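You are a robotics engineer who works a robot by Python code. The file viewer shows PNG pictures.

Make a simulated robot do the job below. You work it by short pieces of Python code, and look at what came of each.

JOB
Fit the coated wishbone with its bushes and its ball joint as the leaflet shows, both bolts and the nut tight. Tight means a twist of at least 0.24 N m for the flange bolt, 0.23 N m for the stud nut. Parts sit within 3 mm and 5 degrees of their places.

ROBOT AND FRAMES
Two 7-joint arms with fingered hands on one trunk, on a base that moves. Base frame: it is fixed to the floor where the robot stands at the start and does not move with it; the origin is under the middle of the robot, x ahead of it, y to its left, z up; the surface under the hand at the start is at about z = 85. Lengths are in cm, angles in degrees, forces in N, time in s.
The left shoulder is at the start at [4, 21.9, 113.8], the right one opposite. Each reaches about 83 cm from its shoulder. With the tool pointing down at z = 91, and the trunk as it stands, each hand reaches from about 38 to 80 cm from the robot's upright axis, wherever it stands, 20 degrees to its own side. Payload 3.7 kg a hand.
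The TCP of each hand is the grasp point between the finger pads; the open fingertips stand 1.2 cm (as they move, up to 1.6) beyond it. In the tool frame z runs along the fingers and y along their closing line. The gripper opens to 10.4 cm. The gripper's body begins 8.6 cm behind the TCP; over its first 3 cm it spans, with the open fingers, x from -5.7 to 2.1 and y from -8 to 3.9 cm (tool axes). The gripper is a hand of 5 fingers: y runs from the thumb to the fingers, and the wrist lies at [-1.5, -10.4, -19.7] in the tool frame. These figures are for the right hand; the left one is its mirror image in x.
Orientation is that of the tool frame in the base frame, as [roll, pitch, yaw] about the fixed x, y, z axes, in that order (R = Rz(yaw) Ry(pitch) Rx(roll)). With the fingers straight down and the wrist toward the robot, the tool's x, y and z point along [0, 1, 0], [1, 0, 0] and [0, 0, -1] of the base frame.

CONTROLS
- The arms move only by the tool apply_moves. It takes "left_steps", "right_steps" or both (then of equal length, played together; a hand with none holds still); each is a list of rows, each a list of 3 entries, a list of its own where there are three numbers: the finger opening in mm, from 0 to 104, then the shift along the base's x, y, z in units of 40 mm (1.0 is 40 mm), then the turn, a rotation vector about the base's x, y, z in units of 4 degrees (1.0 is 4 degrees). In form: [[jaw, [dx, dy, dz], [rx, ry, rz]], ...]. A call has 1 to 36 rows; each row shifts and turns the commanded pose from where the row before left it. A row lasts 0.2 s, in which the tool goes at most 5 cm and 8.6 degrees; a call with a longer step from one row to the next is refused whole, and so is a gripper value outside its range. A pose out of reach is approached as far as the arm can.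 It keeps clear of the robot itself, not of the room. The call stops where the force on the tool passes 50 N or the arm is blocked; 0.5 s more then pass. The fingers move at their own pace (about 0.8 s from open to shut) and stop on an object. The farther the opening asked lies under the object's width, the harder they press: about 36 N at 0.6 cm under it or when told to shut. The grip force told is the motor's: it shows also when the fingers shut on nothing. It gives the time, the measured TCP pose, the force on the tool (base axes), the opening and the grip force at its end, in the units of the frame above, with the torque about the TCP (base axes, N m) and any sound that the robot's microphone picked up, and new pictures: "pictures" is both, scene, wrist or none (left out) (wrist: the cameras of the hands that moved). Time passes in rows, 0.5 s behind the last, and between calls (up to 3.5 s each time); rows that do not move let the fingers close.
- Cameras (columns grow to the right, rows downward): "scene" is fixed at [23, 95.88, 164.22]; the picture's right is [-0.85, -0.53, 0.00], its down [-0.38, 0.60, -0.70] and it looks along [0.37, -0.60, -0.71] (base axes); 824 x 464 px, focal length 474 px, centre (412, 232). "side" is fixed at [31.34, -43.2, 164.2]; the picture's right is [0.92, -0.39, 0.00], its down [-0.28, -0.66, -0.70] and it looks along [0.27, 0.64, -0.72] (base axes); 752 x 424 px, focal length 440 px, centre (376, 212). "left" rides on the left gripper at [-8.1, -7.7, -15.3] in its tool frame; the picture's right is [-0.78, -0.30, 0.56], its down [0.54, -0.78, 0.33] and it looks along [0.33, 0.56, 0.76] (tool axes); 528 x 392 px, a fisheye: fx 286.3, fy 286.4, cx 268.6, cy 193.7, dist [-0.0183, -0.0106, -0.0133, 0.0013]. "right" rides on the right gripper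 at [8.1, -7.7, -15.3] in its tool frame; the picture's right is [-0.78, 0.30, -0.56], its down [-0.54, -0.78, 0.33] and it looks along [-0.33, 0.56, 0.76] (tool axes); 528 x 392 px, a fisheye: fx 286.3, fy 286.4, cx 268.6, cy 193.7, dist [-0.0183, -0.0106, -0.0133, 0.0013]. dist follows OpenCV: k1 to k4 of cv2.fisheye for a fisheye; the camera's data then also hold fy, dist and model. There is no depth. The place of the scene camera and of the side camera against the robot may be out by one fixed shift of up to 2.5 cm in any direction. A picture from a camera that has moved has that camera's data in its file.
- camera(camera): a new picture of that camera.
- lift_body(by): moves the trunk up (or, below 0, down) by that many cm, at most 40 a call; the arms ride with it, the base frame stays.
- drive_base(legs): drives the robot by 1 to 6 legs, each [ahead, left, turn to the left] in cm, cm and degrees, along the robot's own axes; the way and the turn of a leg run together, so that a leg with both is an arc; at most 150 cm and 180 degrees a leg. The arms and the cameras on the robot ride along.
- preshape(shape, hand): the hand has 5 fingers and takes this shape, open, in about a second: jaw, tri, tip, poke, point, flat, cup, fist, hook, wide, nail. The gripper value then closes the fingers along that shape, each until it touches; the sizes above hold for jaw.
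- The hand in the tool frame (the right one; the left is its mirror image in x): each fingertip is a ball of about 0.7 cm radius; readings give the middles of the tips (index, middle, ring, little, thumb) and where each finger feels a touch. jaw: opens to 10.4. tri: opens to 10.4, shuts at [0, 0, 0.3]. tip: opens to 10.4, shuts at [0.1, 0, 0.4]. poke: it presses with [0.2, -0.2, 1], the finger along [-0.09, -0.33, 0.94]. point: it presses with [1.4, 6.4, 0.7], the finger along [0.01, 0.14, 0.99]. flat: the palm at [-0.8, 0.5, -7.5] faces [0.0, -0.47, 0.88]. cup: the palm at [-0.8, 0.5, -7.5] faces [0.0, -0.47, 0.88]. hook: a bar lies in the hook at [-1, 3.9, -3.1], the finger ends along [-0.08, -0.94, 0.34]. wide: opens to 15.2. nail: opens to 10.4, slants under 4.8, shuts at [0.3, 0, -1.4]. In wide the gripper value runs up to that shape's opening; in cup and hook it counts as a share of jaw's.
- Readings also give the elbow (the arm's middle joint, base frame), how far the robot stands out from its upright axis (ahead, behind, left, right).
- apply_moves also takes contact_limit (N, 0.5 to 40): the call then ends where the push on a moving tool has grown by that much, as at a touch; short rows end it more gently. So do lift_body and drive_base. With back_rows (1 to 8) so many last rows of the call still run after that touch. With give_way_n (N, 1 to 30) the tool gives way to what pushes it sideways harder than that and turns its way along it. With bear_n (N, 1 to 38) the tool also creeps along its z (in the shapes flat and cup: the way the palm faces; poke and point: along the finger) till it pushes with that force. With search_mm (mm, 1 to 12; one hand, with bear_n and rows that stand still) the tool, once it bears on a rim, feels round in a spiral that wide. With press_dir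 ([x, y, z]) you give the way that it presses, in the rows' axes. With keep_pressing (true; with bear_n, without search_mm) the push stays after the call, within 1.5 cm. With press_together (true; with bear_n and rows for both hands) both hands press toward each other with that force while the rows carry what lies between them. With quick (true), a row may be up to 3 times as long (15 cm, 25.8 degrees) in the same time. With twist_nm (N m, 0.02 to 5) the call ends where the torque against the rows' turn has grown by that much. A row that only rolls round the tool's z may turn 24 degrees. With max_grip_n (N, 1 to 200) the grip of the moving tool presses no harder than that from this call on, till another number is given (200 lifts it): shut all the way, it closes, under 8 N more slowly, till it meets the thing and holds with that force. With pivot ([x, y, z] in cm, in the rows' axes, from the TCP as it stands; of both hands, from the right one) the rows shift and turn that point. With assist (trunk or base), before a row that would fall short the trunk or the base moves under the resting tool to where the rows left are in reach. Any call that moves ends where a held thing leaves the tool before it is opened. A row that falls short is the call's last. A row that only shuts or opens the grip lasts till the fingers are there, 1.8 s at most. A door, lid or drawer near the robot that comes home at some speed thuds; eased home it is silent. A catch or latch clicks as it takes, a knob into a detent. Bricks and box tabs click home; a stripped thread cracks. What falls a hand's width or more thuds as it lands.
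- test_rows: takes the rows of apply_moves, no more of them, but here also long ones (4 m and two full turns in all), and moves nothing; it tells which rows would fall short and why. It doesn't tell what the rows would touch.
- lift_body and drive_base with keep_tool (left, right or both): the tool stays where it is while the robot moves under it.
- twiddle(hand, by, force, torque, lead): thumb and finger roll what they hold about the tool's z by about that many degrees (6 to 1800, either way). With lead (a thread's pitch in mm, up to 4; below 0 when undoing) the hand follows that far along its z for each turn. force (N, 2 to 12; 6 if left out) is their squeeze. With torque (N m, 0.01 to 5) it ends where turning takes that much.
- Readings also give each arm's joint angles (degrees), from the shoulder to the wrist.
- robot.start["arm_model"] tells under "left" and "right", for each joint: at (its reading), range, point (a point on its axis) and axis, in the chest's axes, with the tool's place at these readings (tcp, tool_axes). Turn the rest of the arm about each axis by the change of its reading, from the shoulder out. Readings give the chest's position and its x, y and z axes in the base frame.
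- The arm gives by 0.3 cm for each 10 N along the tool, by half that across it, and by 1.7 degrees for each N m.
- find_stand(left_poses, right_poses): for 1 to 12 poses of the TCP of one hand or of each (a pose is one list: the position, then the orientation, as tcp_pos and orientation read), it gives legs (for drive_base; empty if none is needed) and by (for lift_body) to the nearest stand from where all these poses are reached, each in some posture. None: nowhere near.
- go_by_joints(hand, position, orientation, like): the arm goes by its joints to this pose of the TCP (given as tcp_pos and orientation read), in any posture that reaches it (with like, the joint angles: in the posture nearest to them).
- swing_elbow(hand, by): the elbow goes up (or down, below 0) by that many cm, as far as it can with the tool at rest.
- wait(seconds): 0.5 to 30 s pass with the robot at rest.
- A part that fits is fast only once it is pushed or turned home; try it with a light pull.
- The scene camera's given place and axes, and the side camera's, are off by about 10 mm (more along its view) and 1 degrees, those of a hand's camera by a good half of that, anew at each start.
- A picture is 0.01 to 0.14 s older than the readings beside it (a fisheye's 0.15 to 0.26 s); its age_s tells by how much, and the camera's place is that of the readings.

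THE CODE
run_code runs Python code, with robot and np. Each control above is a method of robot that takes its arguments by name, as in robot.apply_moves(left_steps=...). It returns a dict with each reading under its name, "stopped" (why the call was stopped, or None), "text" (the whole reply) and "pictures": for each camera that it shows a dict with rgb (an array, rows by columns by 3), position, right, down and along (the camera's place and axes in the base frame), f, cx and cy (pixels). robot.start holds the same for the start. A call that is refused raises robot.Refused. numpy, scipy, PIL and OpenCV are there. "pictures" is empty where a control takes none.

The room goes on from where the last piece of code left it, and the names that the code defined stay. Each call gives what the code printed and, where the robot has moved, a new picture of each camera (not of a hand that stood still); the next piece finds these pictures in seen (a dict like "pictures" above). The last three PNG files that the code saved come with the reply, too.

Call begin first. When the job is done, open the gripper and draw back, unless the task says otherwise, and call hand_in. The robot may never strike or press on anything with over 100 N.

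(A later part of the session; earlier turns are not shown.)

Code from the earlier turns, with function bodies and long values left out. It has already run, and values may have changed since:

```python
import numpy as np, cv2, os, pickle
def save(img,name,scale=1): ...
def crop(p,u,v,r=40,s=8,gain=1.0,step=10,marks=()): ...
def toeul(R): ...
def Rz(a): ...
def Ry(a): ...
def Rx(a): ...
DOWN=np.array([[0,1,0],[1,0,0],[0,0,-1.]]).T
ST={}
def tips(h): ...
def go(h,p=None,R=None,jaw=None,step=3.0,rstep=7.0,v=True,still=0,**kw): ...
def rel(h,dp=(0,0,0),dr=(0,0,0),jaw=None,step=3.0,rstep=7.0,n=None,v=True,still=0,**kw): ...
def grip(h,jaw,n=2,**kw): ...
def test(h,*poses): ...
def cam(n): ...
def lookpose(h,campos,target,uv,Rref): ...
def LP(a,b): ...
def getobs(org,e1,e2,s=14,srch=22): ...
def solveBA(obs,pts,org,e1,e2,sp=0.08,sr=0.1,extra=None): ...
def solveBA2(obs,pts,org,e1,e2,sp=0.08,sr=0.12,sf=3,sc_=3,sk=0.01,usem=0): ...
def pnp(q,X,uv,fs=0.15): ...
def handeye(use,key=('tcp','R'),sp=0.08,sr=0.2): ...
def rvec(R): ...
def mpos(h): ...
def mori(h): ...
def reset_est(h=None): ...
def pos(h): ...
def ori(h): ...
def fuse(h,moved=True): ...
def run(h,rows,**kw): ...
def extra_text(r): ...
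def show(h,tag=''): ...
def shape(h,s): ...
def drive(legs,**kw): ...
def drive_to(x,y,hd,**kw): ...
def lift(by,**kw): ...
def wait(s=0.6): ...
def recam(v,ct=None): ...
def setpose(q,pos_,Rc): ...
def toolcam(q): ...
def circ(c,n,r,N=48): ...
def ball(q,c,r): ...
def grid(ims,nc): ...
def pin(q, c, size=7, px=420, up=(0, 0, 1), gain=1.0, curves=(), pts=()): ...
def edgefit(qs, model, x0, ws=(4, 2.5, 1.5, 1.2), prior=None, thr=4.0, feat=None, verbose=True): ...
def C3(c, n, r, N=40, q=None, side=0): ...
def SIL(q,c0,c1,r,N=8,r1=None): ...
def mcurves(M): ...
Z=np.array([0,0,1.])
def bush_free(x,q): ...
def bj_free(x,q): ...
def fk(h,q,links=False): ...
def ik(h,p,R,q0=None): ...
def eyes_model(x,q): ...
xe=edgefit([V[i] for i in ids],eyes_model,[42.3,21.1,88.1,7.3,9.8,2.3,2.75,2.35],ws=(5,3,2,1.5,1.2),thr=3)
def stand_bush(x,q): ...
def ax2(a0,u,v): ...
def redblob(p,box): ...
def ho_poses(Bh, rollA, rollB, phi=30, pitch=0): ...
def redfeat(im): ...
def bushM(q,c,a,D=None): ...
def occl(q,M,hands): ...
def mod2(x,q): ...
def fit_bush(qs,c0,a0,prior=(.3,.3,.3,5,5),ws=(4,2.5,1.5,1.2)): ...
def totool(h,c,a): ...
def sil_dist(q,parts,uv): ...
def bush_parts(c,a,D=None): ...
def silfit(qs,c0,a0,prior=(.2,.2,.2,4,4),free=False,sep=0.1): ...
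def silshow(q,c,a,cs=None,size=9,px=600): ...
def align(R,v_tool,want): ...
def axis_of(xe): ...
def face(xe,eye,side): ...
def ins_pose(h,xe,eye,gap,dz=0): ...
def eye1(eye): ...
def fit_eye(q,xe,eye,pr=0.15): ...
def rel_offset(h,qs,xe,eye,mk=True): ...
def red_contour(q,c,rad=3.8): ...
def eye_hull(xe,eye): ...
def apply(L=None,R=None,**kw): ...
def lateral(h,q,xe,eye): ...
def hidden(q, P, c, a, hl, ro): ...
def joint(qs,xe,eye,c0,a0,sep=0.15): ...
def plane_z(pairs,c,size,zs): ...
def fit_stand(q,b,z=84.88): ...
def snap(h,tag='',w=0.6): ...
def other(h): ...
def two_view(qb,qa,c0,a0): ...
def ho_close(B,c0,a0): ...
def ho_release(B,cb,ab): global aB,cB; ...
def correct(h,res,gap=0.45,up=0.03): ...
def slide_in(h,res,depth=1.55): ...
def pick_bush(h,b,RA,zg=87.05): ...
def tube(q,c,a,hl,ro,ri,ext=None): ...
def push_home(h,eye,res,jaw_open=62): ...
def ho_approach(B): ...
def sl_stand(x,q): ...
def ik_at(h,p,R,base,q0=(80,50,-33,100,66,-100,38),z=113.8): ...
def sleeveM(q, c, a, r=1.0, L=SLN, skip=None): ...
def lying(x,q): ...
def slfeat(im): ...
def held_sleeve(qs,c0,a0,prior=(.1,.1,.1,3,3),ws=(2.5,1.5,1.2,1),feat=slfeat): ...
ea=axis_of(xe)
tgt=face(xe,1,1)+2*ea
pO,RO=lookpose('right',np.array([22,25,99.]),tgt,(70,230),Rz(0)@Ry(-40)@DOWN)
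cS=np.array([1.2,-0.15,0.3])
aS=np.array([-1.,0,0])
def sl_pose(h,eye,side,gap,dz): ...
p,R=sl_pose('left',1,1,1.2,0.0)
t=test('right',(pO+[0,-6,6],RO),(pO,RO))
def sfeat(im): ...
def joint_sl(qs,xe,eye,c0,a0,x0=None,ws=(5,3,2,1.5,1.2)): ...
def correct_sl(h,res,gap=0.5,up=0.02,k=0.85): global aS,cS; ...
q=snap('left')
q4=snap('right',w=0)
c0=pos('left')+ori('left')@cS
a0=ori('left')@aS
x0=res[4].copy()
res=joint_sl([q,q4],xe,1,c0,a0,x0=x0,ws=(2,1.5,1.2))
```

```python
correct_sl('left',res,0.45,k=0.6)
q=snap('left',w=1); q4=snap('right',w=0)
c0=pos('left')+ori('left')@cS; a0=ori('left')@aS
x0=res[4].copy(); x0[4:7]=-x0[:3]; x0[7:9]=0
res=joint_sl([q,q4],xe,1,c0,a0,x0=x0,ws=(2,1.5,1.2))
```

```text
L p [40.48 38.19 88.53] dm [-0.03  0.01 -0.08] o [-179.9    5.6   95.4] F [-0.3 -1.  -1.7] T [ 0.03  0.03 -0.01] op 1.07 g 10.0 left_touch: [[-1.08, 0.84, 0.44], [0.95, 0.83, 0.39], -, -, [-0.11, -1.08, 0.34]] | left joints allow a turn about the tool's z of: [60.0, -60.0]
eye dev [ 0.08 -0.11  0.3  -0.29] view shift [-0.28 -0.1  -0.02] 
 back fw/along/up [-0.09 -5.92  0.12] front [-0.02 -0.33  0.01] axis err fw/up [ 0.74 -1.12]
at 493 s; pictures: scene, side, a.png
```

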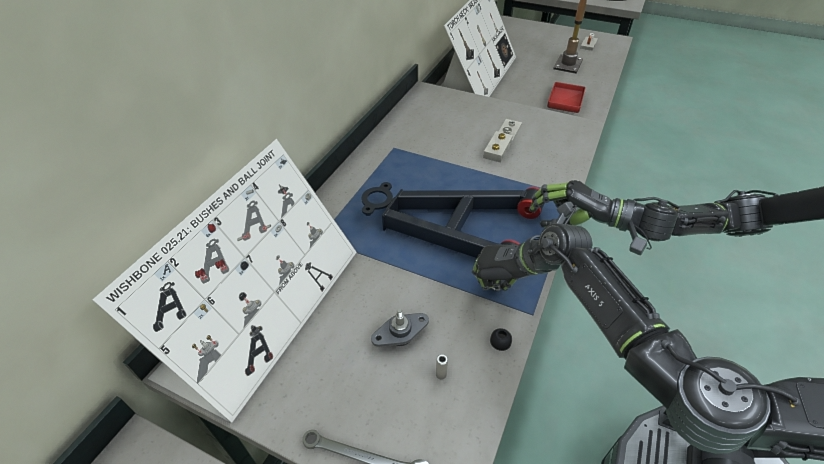

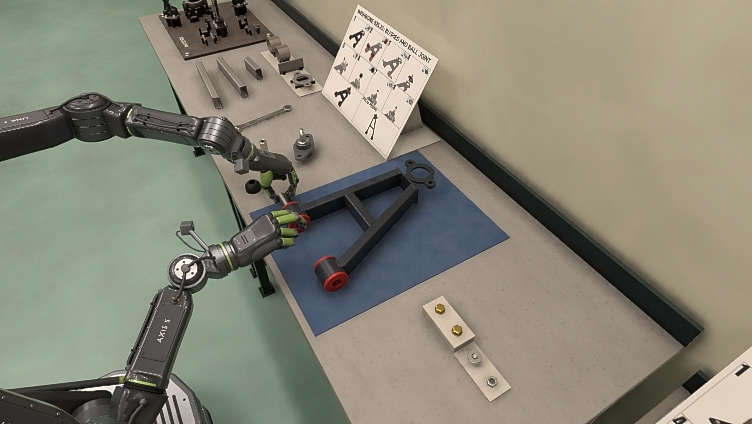

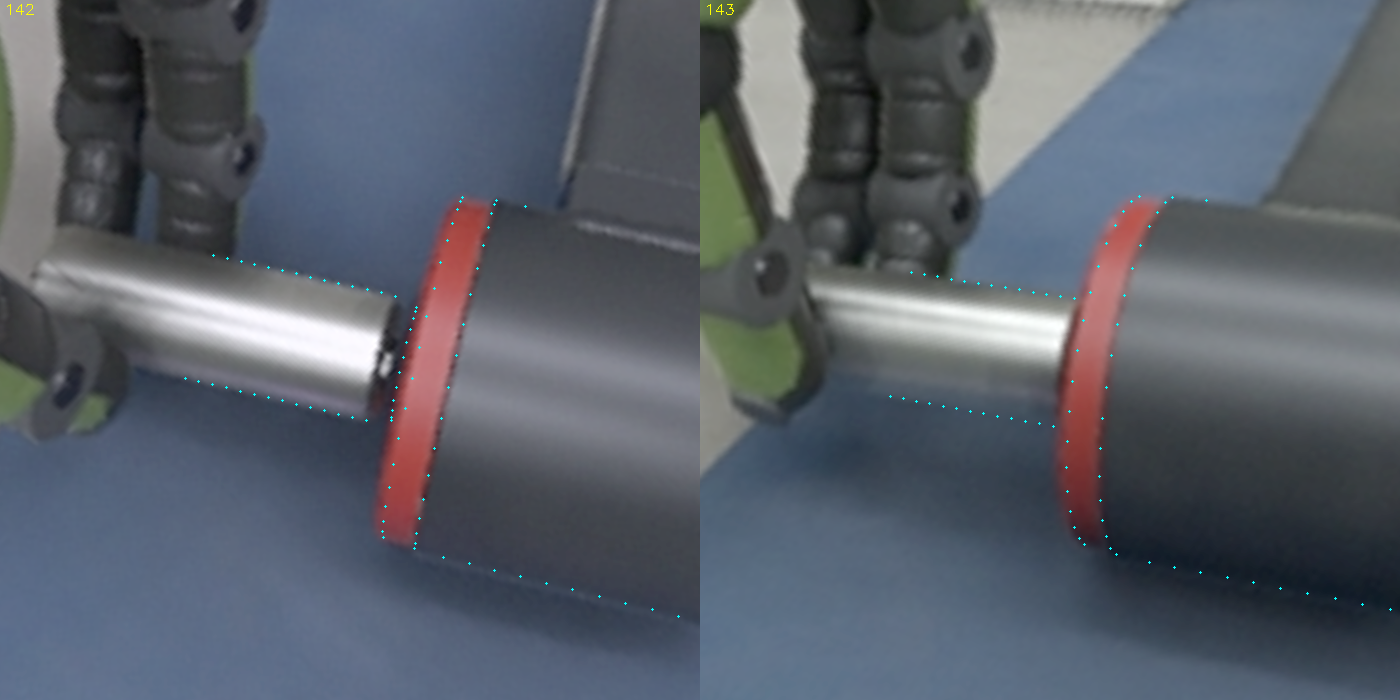

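```python
fw,d,_=res[3]; ec=xe[:3]+xe[4]*ea
def two(tgt,size=11,px=600):
    q=snap('left'); q4=snap('right',w=0)
    save(grid([pin(k,tgt,size,px,gain=1.4) for k in(q,q4)],2),'a.png'); return q,q4
pS=pos('left'); r=rel('left',d*1.6,n=12,contact_limit=3); print('went',(pos('left')-pS)@d)
q,q4=two(tgt-ea); show('left')
```

```text
L p [40.68 36.62 88.52] dm [-0.    0.11 -0.03] o [-179.9    5.6   95.4] F [-0.9 -0.1 -1.6] T [0.04 0.01 0.03] op 1.07 g 9.6 left_touch: [[-0.89, 0.76, 0.44], [0.88, 0.8, 0.37], -, -, [-0.14, -1.12, 0.36]] | left joints allow a turn about the tool's z of: [60.0, -60.0]
went 1.5783425067043837
 L p [40.68 36.62 88.52] dm [-0.01  0.11 -0.02] o [-179.9    5.6   95.4] F [ 0.   0.4 -1.3] T [0.   0.01 0.02] op 1.13 g 10.3 left_mean force: [0.37, -0.25, -0.81] | left_touch: [[-0.9, 0.8, 0.41], [1.0, 0.81, 0.39], -, -, [0.0, -1.06, 0.32]] | right_mean force: [0.18, 0.03, 0.0]
at 497 s; pictures: scene, left, side, a.png
```

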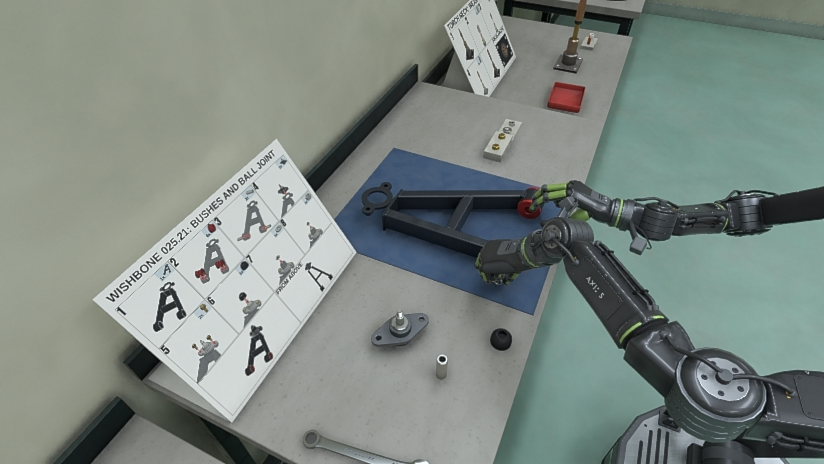

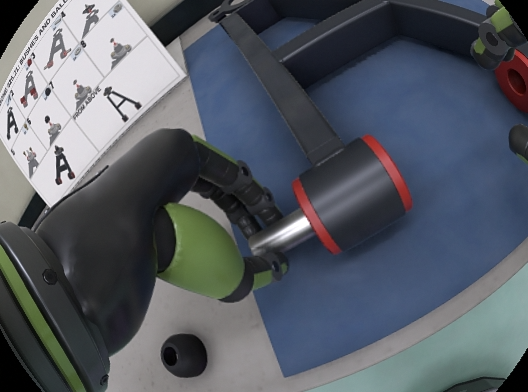

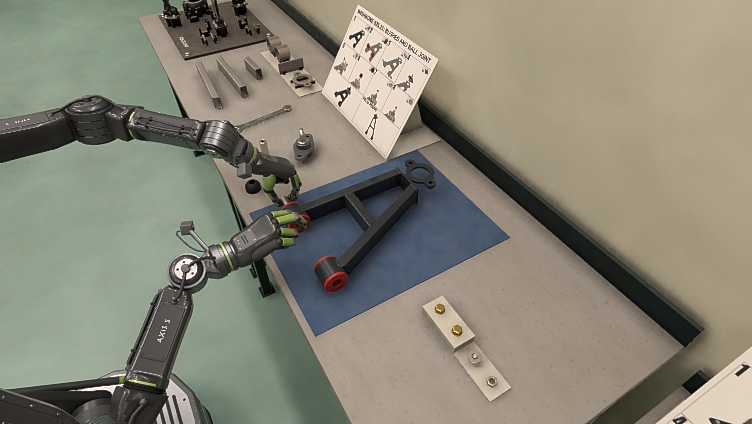

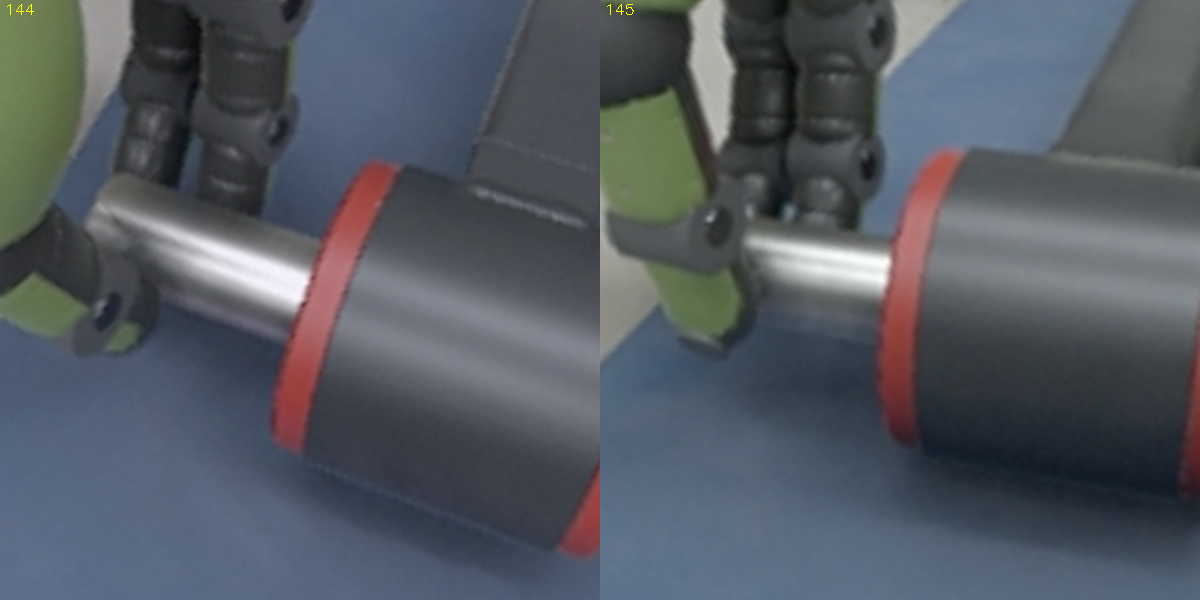

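```python
r=rel('left',d*1.6,n=12,contact_limit=3); print('went',(pos('left')-pS)@d)
q,q4=two(tgt-ea); show('left')
```

```text
L p [40.89 35.06 88.5 ] dm [ 0.03  0.15 -0.14] o [-179.9    5.6   95.4] F [-0.5  0.  -0.7] T [0.04 0.01 0.03] op 1.1 g 10.1 left_touch: [[-0.78, 0.79, 0.4], [0.93, 0.76, 0.31], -, -, [0.01, -1.13, 0.41]] | left joints allow a turn about the tool's z of: [60.0, -50.0]
went 3.1499794509891283
 L p [40.89 35.06 88.5 ] dm [ 0.03  0.16 -0.16] o [-179.9    5.6   95.4] F [-0.3 -0.3 -1.7] T [0.01 0.   0.03] op 1.1 g 10.0 left_mean force: [0.07, -0.09, -0.74] | left_touch: [[-0.9, 0.8, 0.41], [0.98, 0.77, 0.33], -, -, [-0.06, -1.1, 0.4]] | right_mean force: [0.0, -0.14, -0.15]
at 500 s; pictures: scene, left, side, a.png
```

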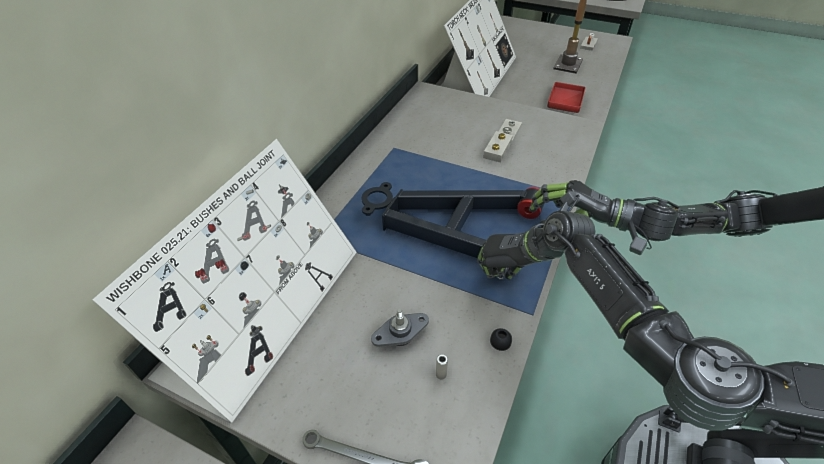

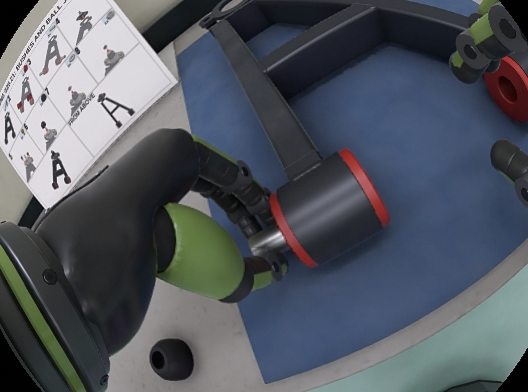

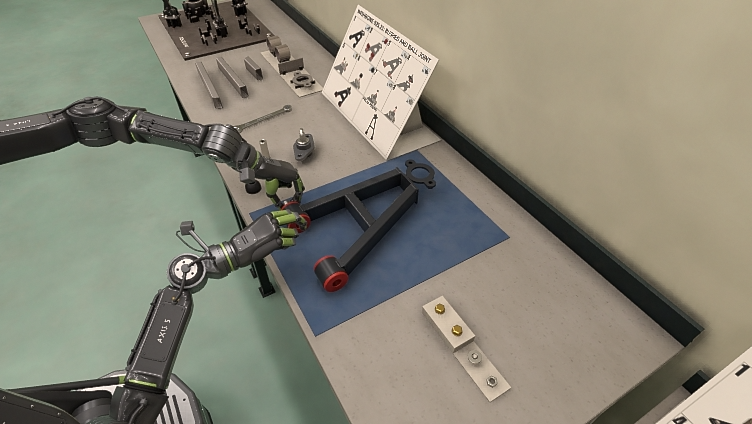

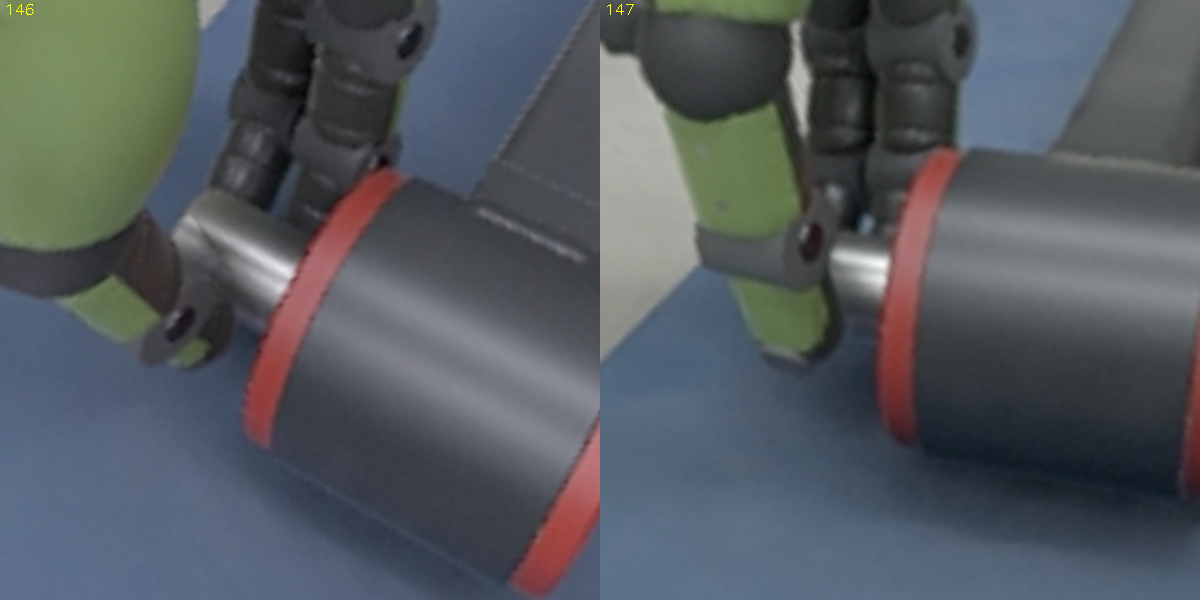

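```python
pIn=pos('left'); axis_pt=pIn+ori('left')@np.array([0,-0.15,0.36])   # a point on the hole's axis as this arm reads it
grip('left',34,n=3,v=False)
rel('left',-1.0*d,n=2,v=False); rel('left',[0,0,7],step=1.5,v=False)
shape('left','tip'); grip('left',5,n=3); print(ST['left_fingertips'])
RP=Rz(xe[3])@Rx(-20)@DOWN
tm=np.array(ST['left_fingertips'])[[0,4]].mean(0)
p=axis_pt-2.9*d-RP@tm
go('left',p+[0,0,5],RP,v=False); go('left',p,RP,step=1,contact_limit=3)
q,q4=two(tgt)
```

```text
left tip 9.29 [[0.01, 5.73, 0.27], [0.88, -0.45, -4.15], [2.52, -0.62, -5.58], [3.56, -0.75, -6.25], [0.05, -5.87, 0.11]] None
 L p [40.77 36.06 95.49] dm [ 0.    0.02 -0.07] o [-179.8    5.5   95.4] F [-0.1 -0.1  0.4] T [-0.01  0.    0.  ] op 0.35 g 0.1 left_mean force: [-0.18, -0.06, -0.05] | right_mean force: [-0.25, -0.11, 0.05] | left joints allow a turn about the tool's z of: [60.0, -60.0]
[[-0.06, 0.98, 0.38], [0.87, -0.25, -4.63], [2.52, -0.62, -5.58], [3.56, -0.75, -6.25], [-0.03, -1.15, 0.23]]
 L p [40.45 38.06 88.39] dm [ 0.02  0.05 -0.08] o [179.9  20.   97.5] F [-0.7 -0.5 -0.2] T [ 0.04 -0.02  0.03] op 0.35 g 0.2 left joints allow a turn about the tool's z of: [60.0, -70.0]
at 512 s; pictures: scene, left, side, a.png
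```

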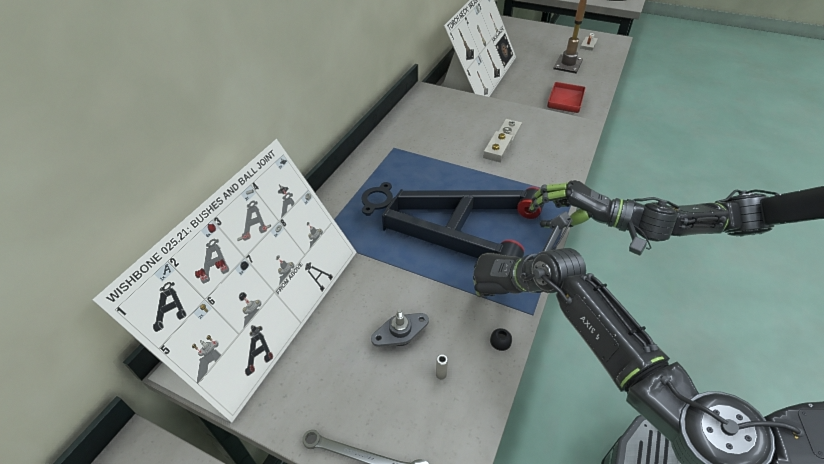

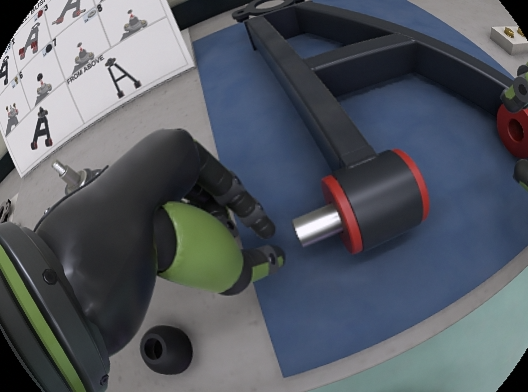

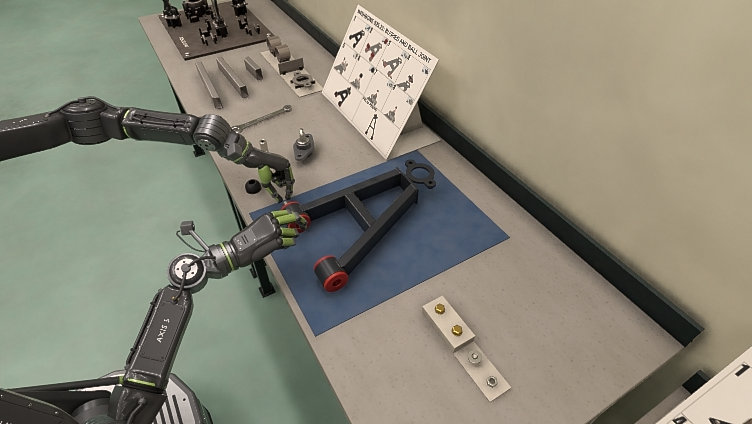

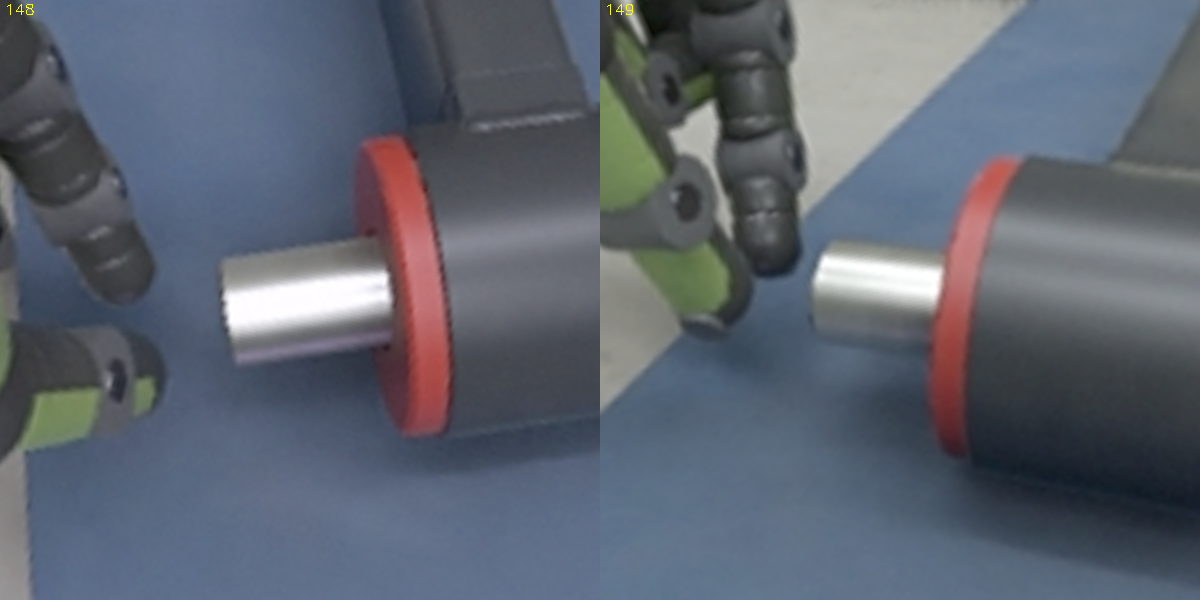

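```python
grip('left',0,n=3,max_grip_n=3); print(ST['left_fingertips'])
p0=pos('left'); r=rel('left',d*3.3,n=14,contact_limit=4); print('went',(pos('left')-p0)@d)
q,q4=two(tgt-ea); show('left')
```

```text
L p [40.45 38.06 88.39] dm [ 0.02  0.08 -0.07] o [179.9  20.   97.5] F [ 0.7  0.  -0.1] T [-0.02  0.02 -0.02] op 0.0 g 3.4 left_mean force: [0.01, -0.12, -0.07] | right_mean force: [-0.18, 0.15, 0.02] | left joints allow a turn about the tool's z of: [60.0, -70.0]
[[-0.21, 0.53, 0.42], [0.92, -0.26, -5.31], [2.48, -0.66, -6.01], [3.68, -0.71, -6.68], [0.03, -0.65, 0.26]]
 L p [40.87 34.8  88.36] dm [ 0.05  0.09 -0.14] o [179.9  20.   97.5] F [-0.9  0.1 -0.4] T [-0.02  0.   -0.05] op 0.0 g 3.0 left joints allow a turn about the tool's z of: [60.0, -60.0]
went 3.2837364843843333
 L p [40.87 34.8  88.36] dm [ 0.03  0.07 -0.15] o [179.9  20.   97.5] F [-1.3  0.5  0.6] T [-0.02 -0.01  0.  ] op 0.0 g 2.8 left_mean force: [-0.09, 0.25, 0.21] | right_mean force: [0.01, -0.16, 0.1]
at 516 s; pictures: scene, left, side, a.png
```

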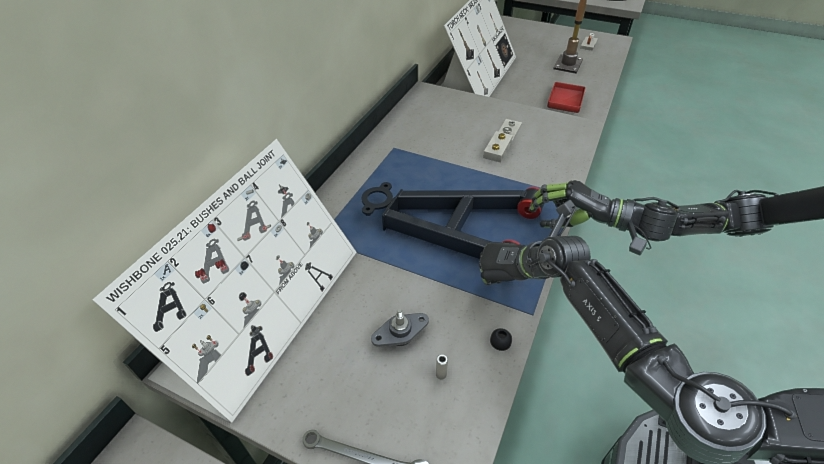

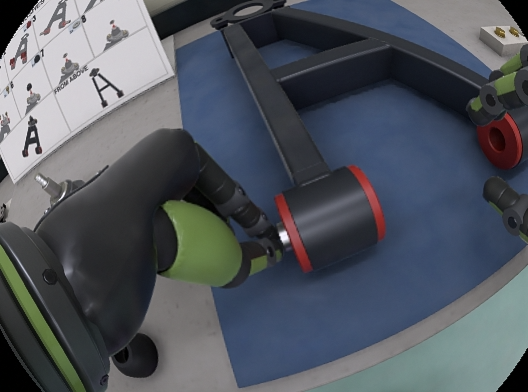

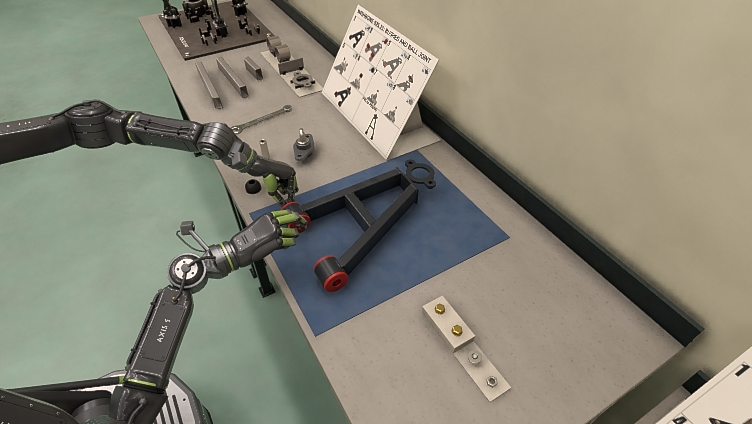

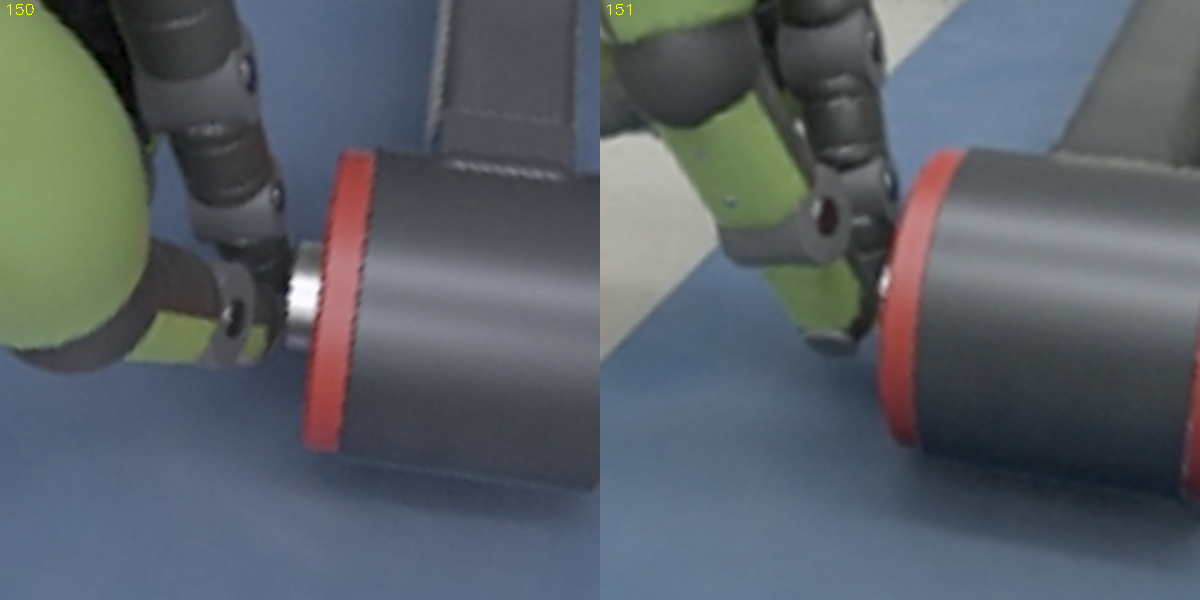

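```python
p0=pos('left'); r=rel('left',d*1.1,n=14,contact_limit=5); print('went',(pos('left')-p0)@d)
q,q4=two(tgt-ea); show('left')
```

```text
L p [40.98 33.98 88.36] dm [0.12 0.02 0.16] o [179.9  20.   97.5] F [-1.4  2.2  1.8] T [-0.02  0.02  0.01] op 0.0 g 2.7 left joints allow a turn about the tool's z of: [60.0, -60.0] | stopped in row 14 (left hand): the force on the tool changed by as much as was asked; the commanded pose now lies on the row's line, as far along as the tool got
went 0.8242454061145561
 L p [40.98 33.98 88.36] dm [0.12 0.02 0.16] o [179.9  20.   97.5] F [-1.8  2.4  0.7] T [0.01 0.   0.03] op 0.0 g 2.8 left_mean force: [-1.98, 2.21, 0.55] | right_mean force: [0.46, 0.01, -0.22]
at 521 s; pictures: scene, left, side, a.png
```

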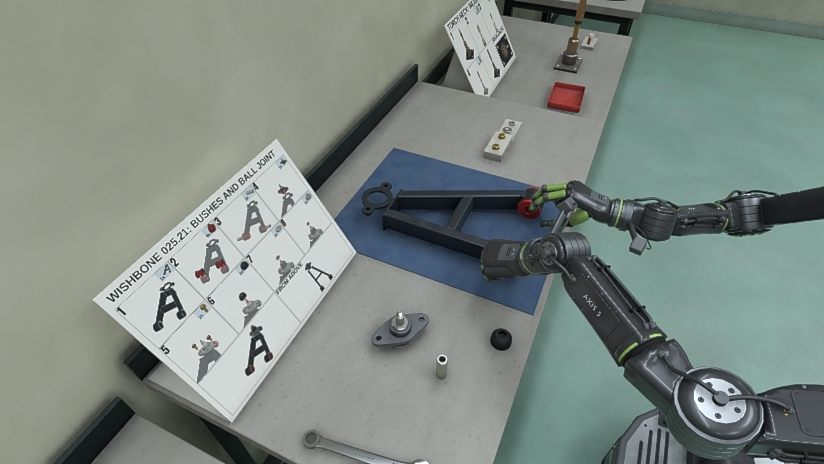

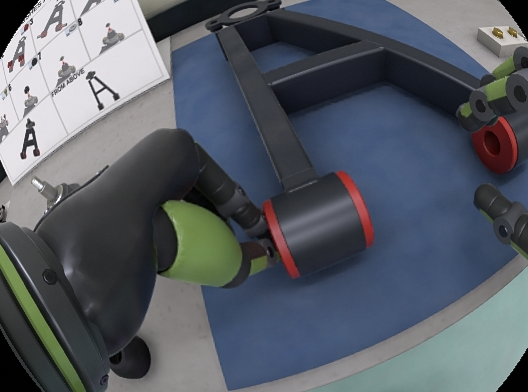

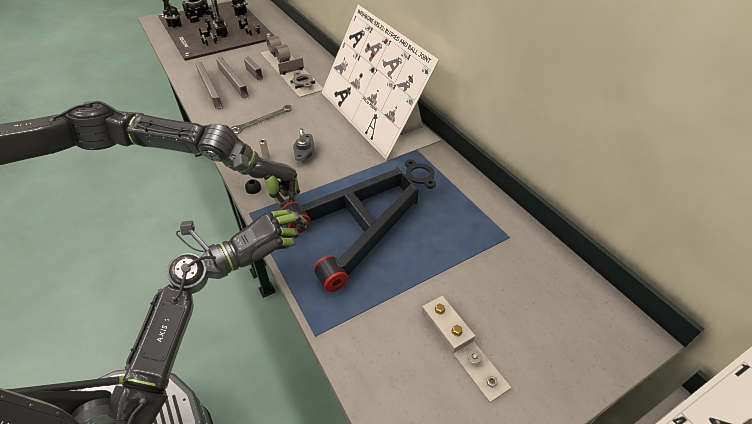

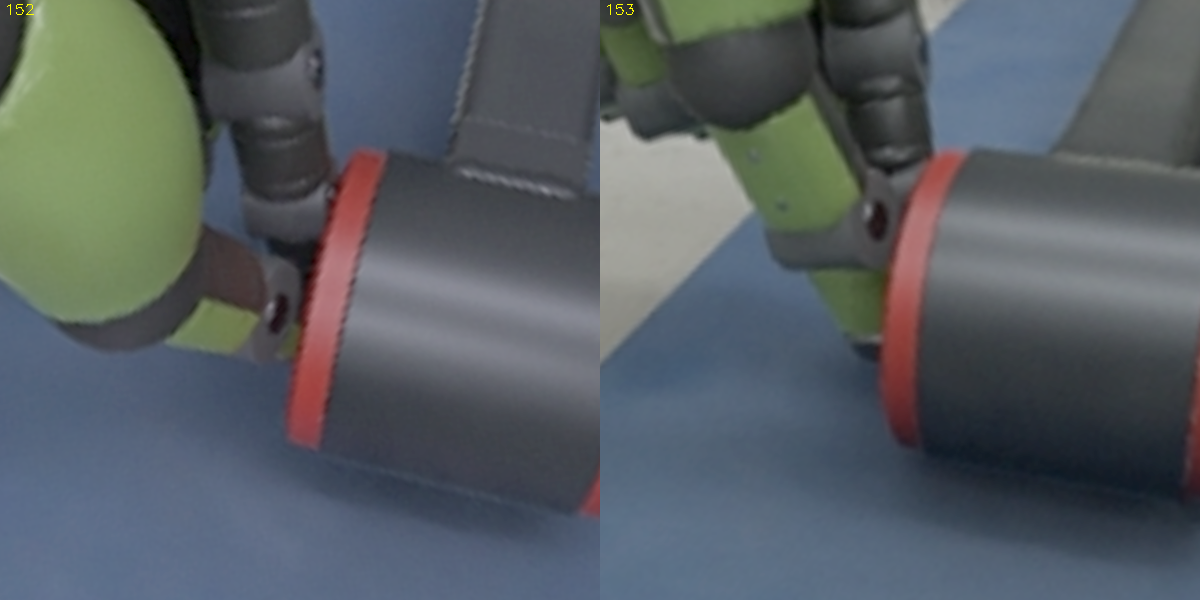

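```python
pEnd=pos('left')
rel('left',-2*d,n=3,v=False); rel('left',-7*d+1.5*Z,v=False)
q,q4=two(face(xe,1,1),8,700)
sd=cam('side'); sc=cam('scene')
save(grid([crop(sd,298,220,25,12,step=0),crop(sc,505,260,25,12,step=0)],2),'b.png')
```

```text
at 527 s; pictures: scene, left, side, a.png, b.png
```

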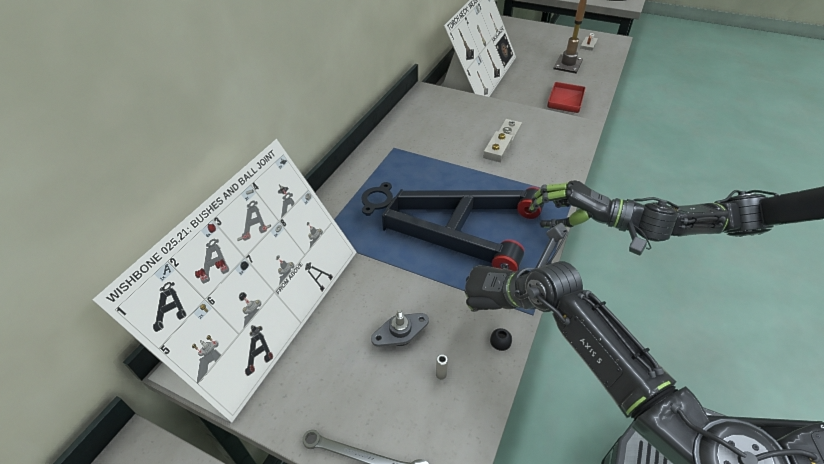

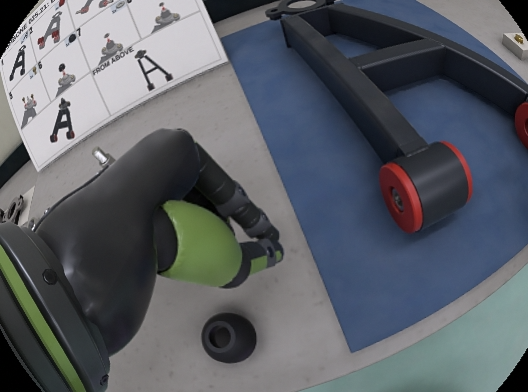

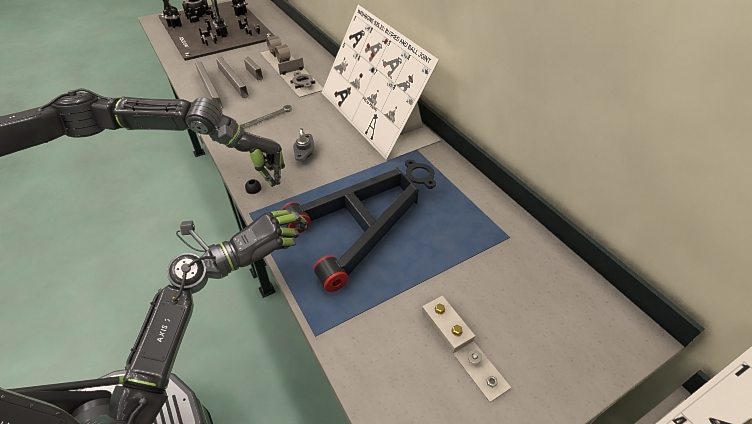

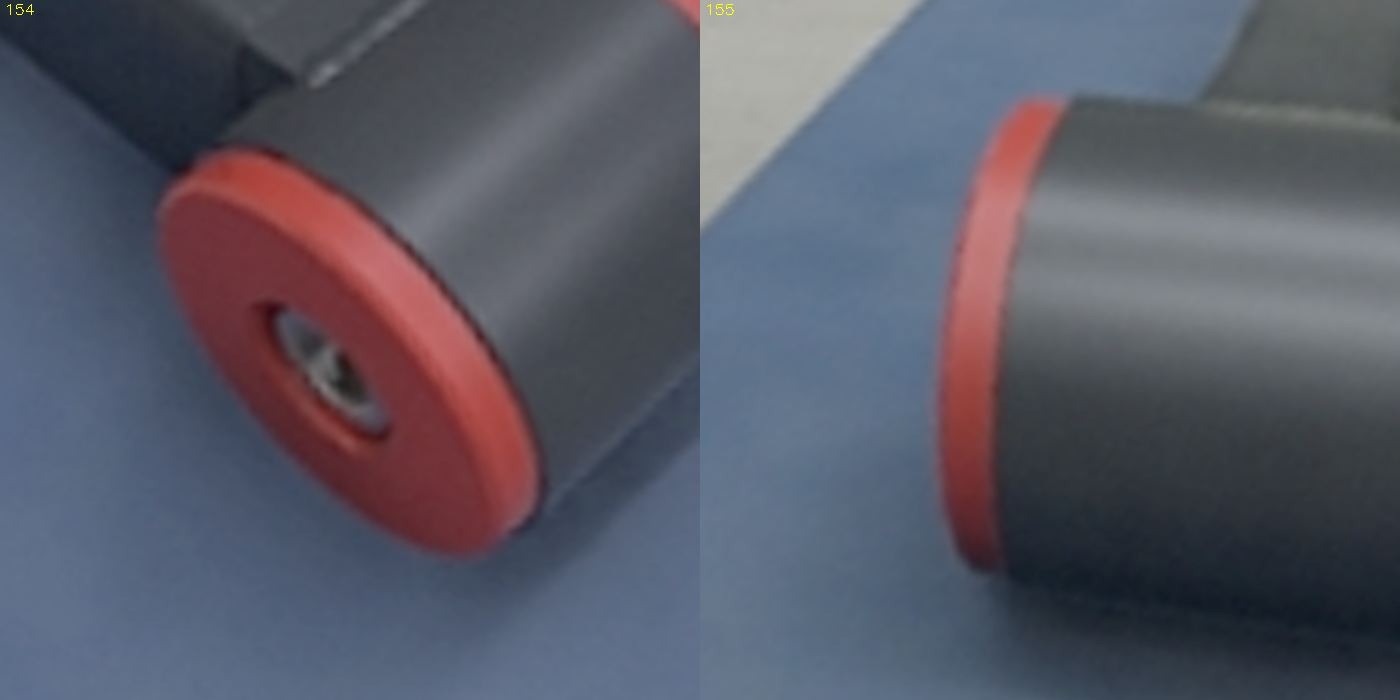

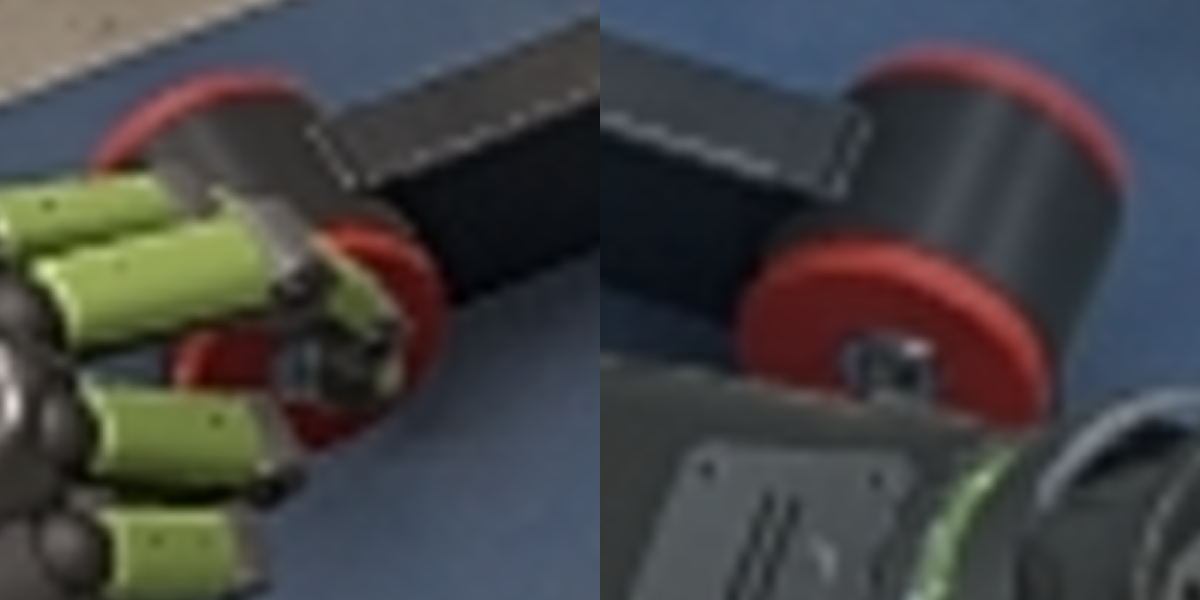

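```python
go('right',pO+[0,-3,8],v=False)
go('right',[43,19,97],Rz(10)@Rx(25)@DOWN,jaw=20)
q5=snap('right')
go('right',[44.5,22,92],Rz(10)@Rx(25)@DOWN,step=1.5,contact_limit=4)
q6=snap('right')
save(grid([pin(k,face(xe,1,-1),8,700,gain=1.4) for k in(q5,q6)],2),'a.png')
```

```text
R p [43.02 18.99 96.97] dm [ 0.1  -0.03 -0.14] o [-180.  -25.  100.] F [ 0.1  0.3 -0.6] T [0.03 0.02 0.01] op 1.84 g 0.0 right joints allow a turn about the tool's z of: [80.0, -60.0]
 R p [44.53 21.99 91.95] dm [ 0.18 -0.04 -0.22] o [-180.  -25.  100.] F [ 1.1 -0.4 -0.7] T [-0.01  0.01 -0.01] op 1.84 g 0.0 right joints allow a turn about the tool's z of: [70.0, -50.0]
at 537 s; pictures: scene, right, side, a.png
```

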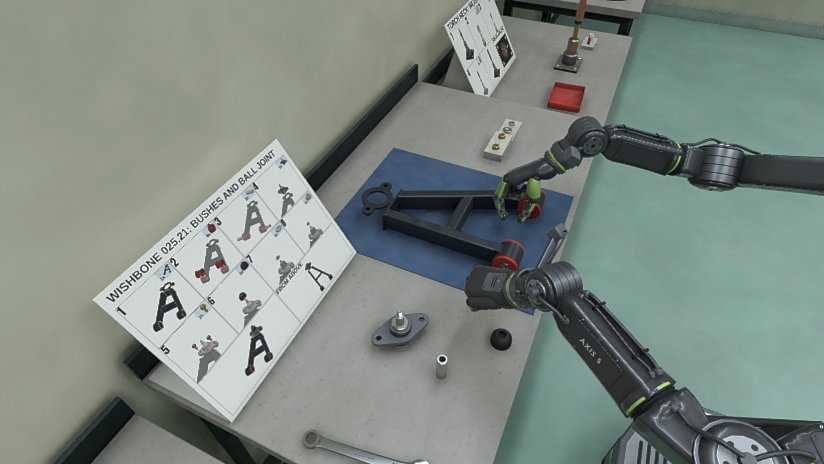

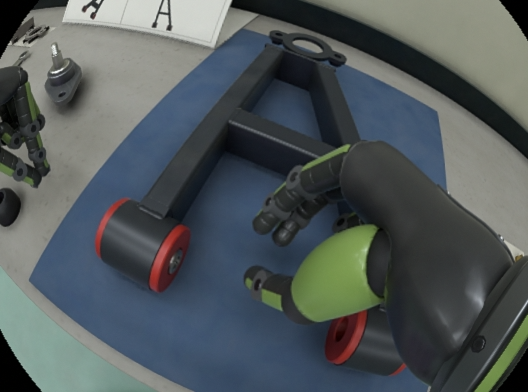

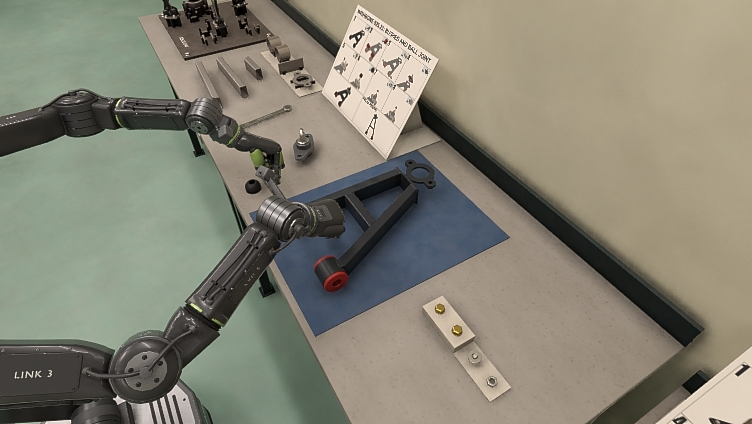

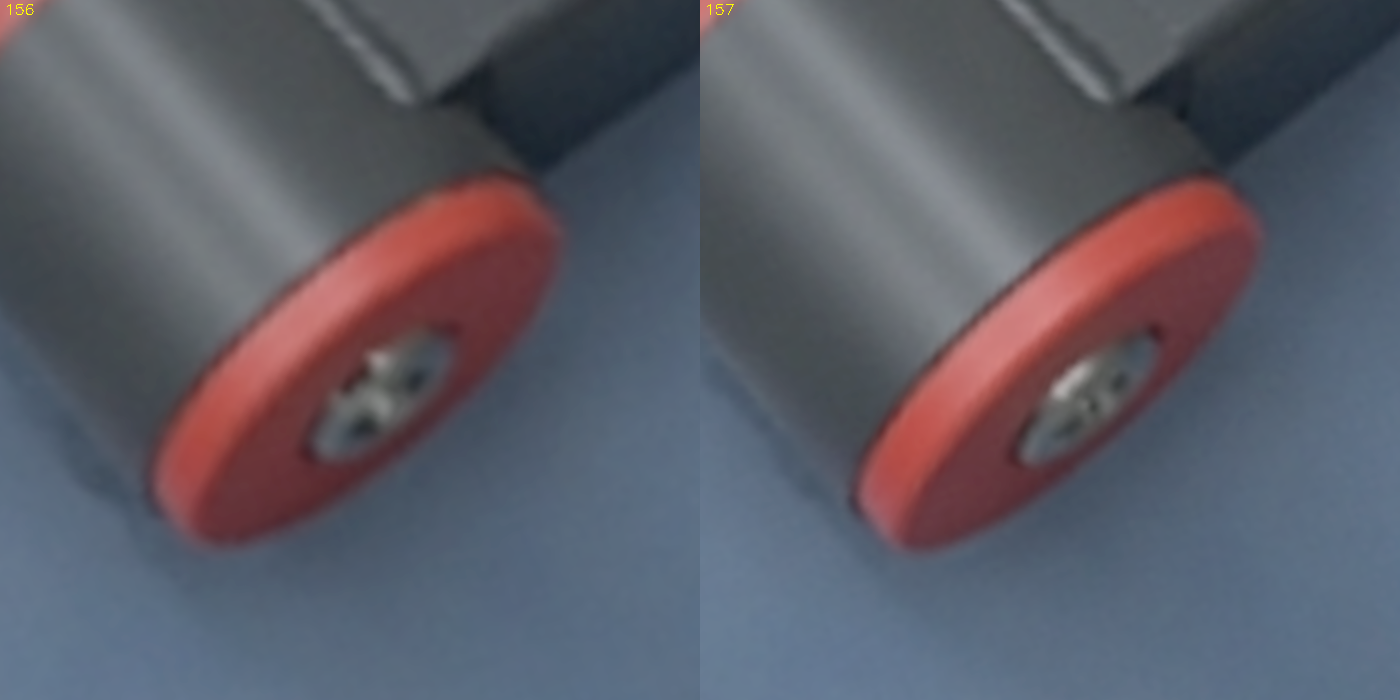

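```python
go('right',[44.5,20,95],v=False)
grip('left',40,v=False)
RP=Rz(xe[3])@Rx(-42)@DOWN
ti=np.array(ST['left_fingertips'])[0]; print(ti)
# hole centre at the flange's face, as the left arm reads it
Hface=axis_pt+d*((pEnd-axis_pt)@d)+d*(0.12+0.55); print(Hface, face(xe,1,1)+0.5*ea)
p=Hface-2.0*d-RP@ti
go('left',p+[0,1,3],RP,v=False); go('left',p,RP,step=1,contact_limit=3)
q=snap('left'); save(pin(q,Hface,10,700,gain=1.4,pts=[tips('left')[[0,4]],Hface]),'a.png')
```

```text
[0.03 2.63 0.41]
[40.96 33.31 88.14] [40.84 33.2  87.94]
 L p [38.07 35.2  88.45] dm [ 0.01  0.02 -0.06] o [180.   42.   97.5] F [ 0.   0.3 -0.3] T [ 0.   -0.02  0.02] op 3.92 g 0.1 left joints allow a turn about the tool's z of: [10.0, -90.0]
at 544 s; pictures: scene, right, left, side, a.png
```

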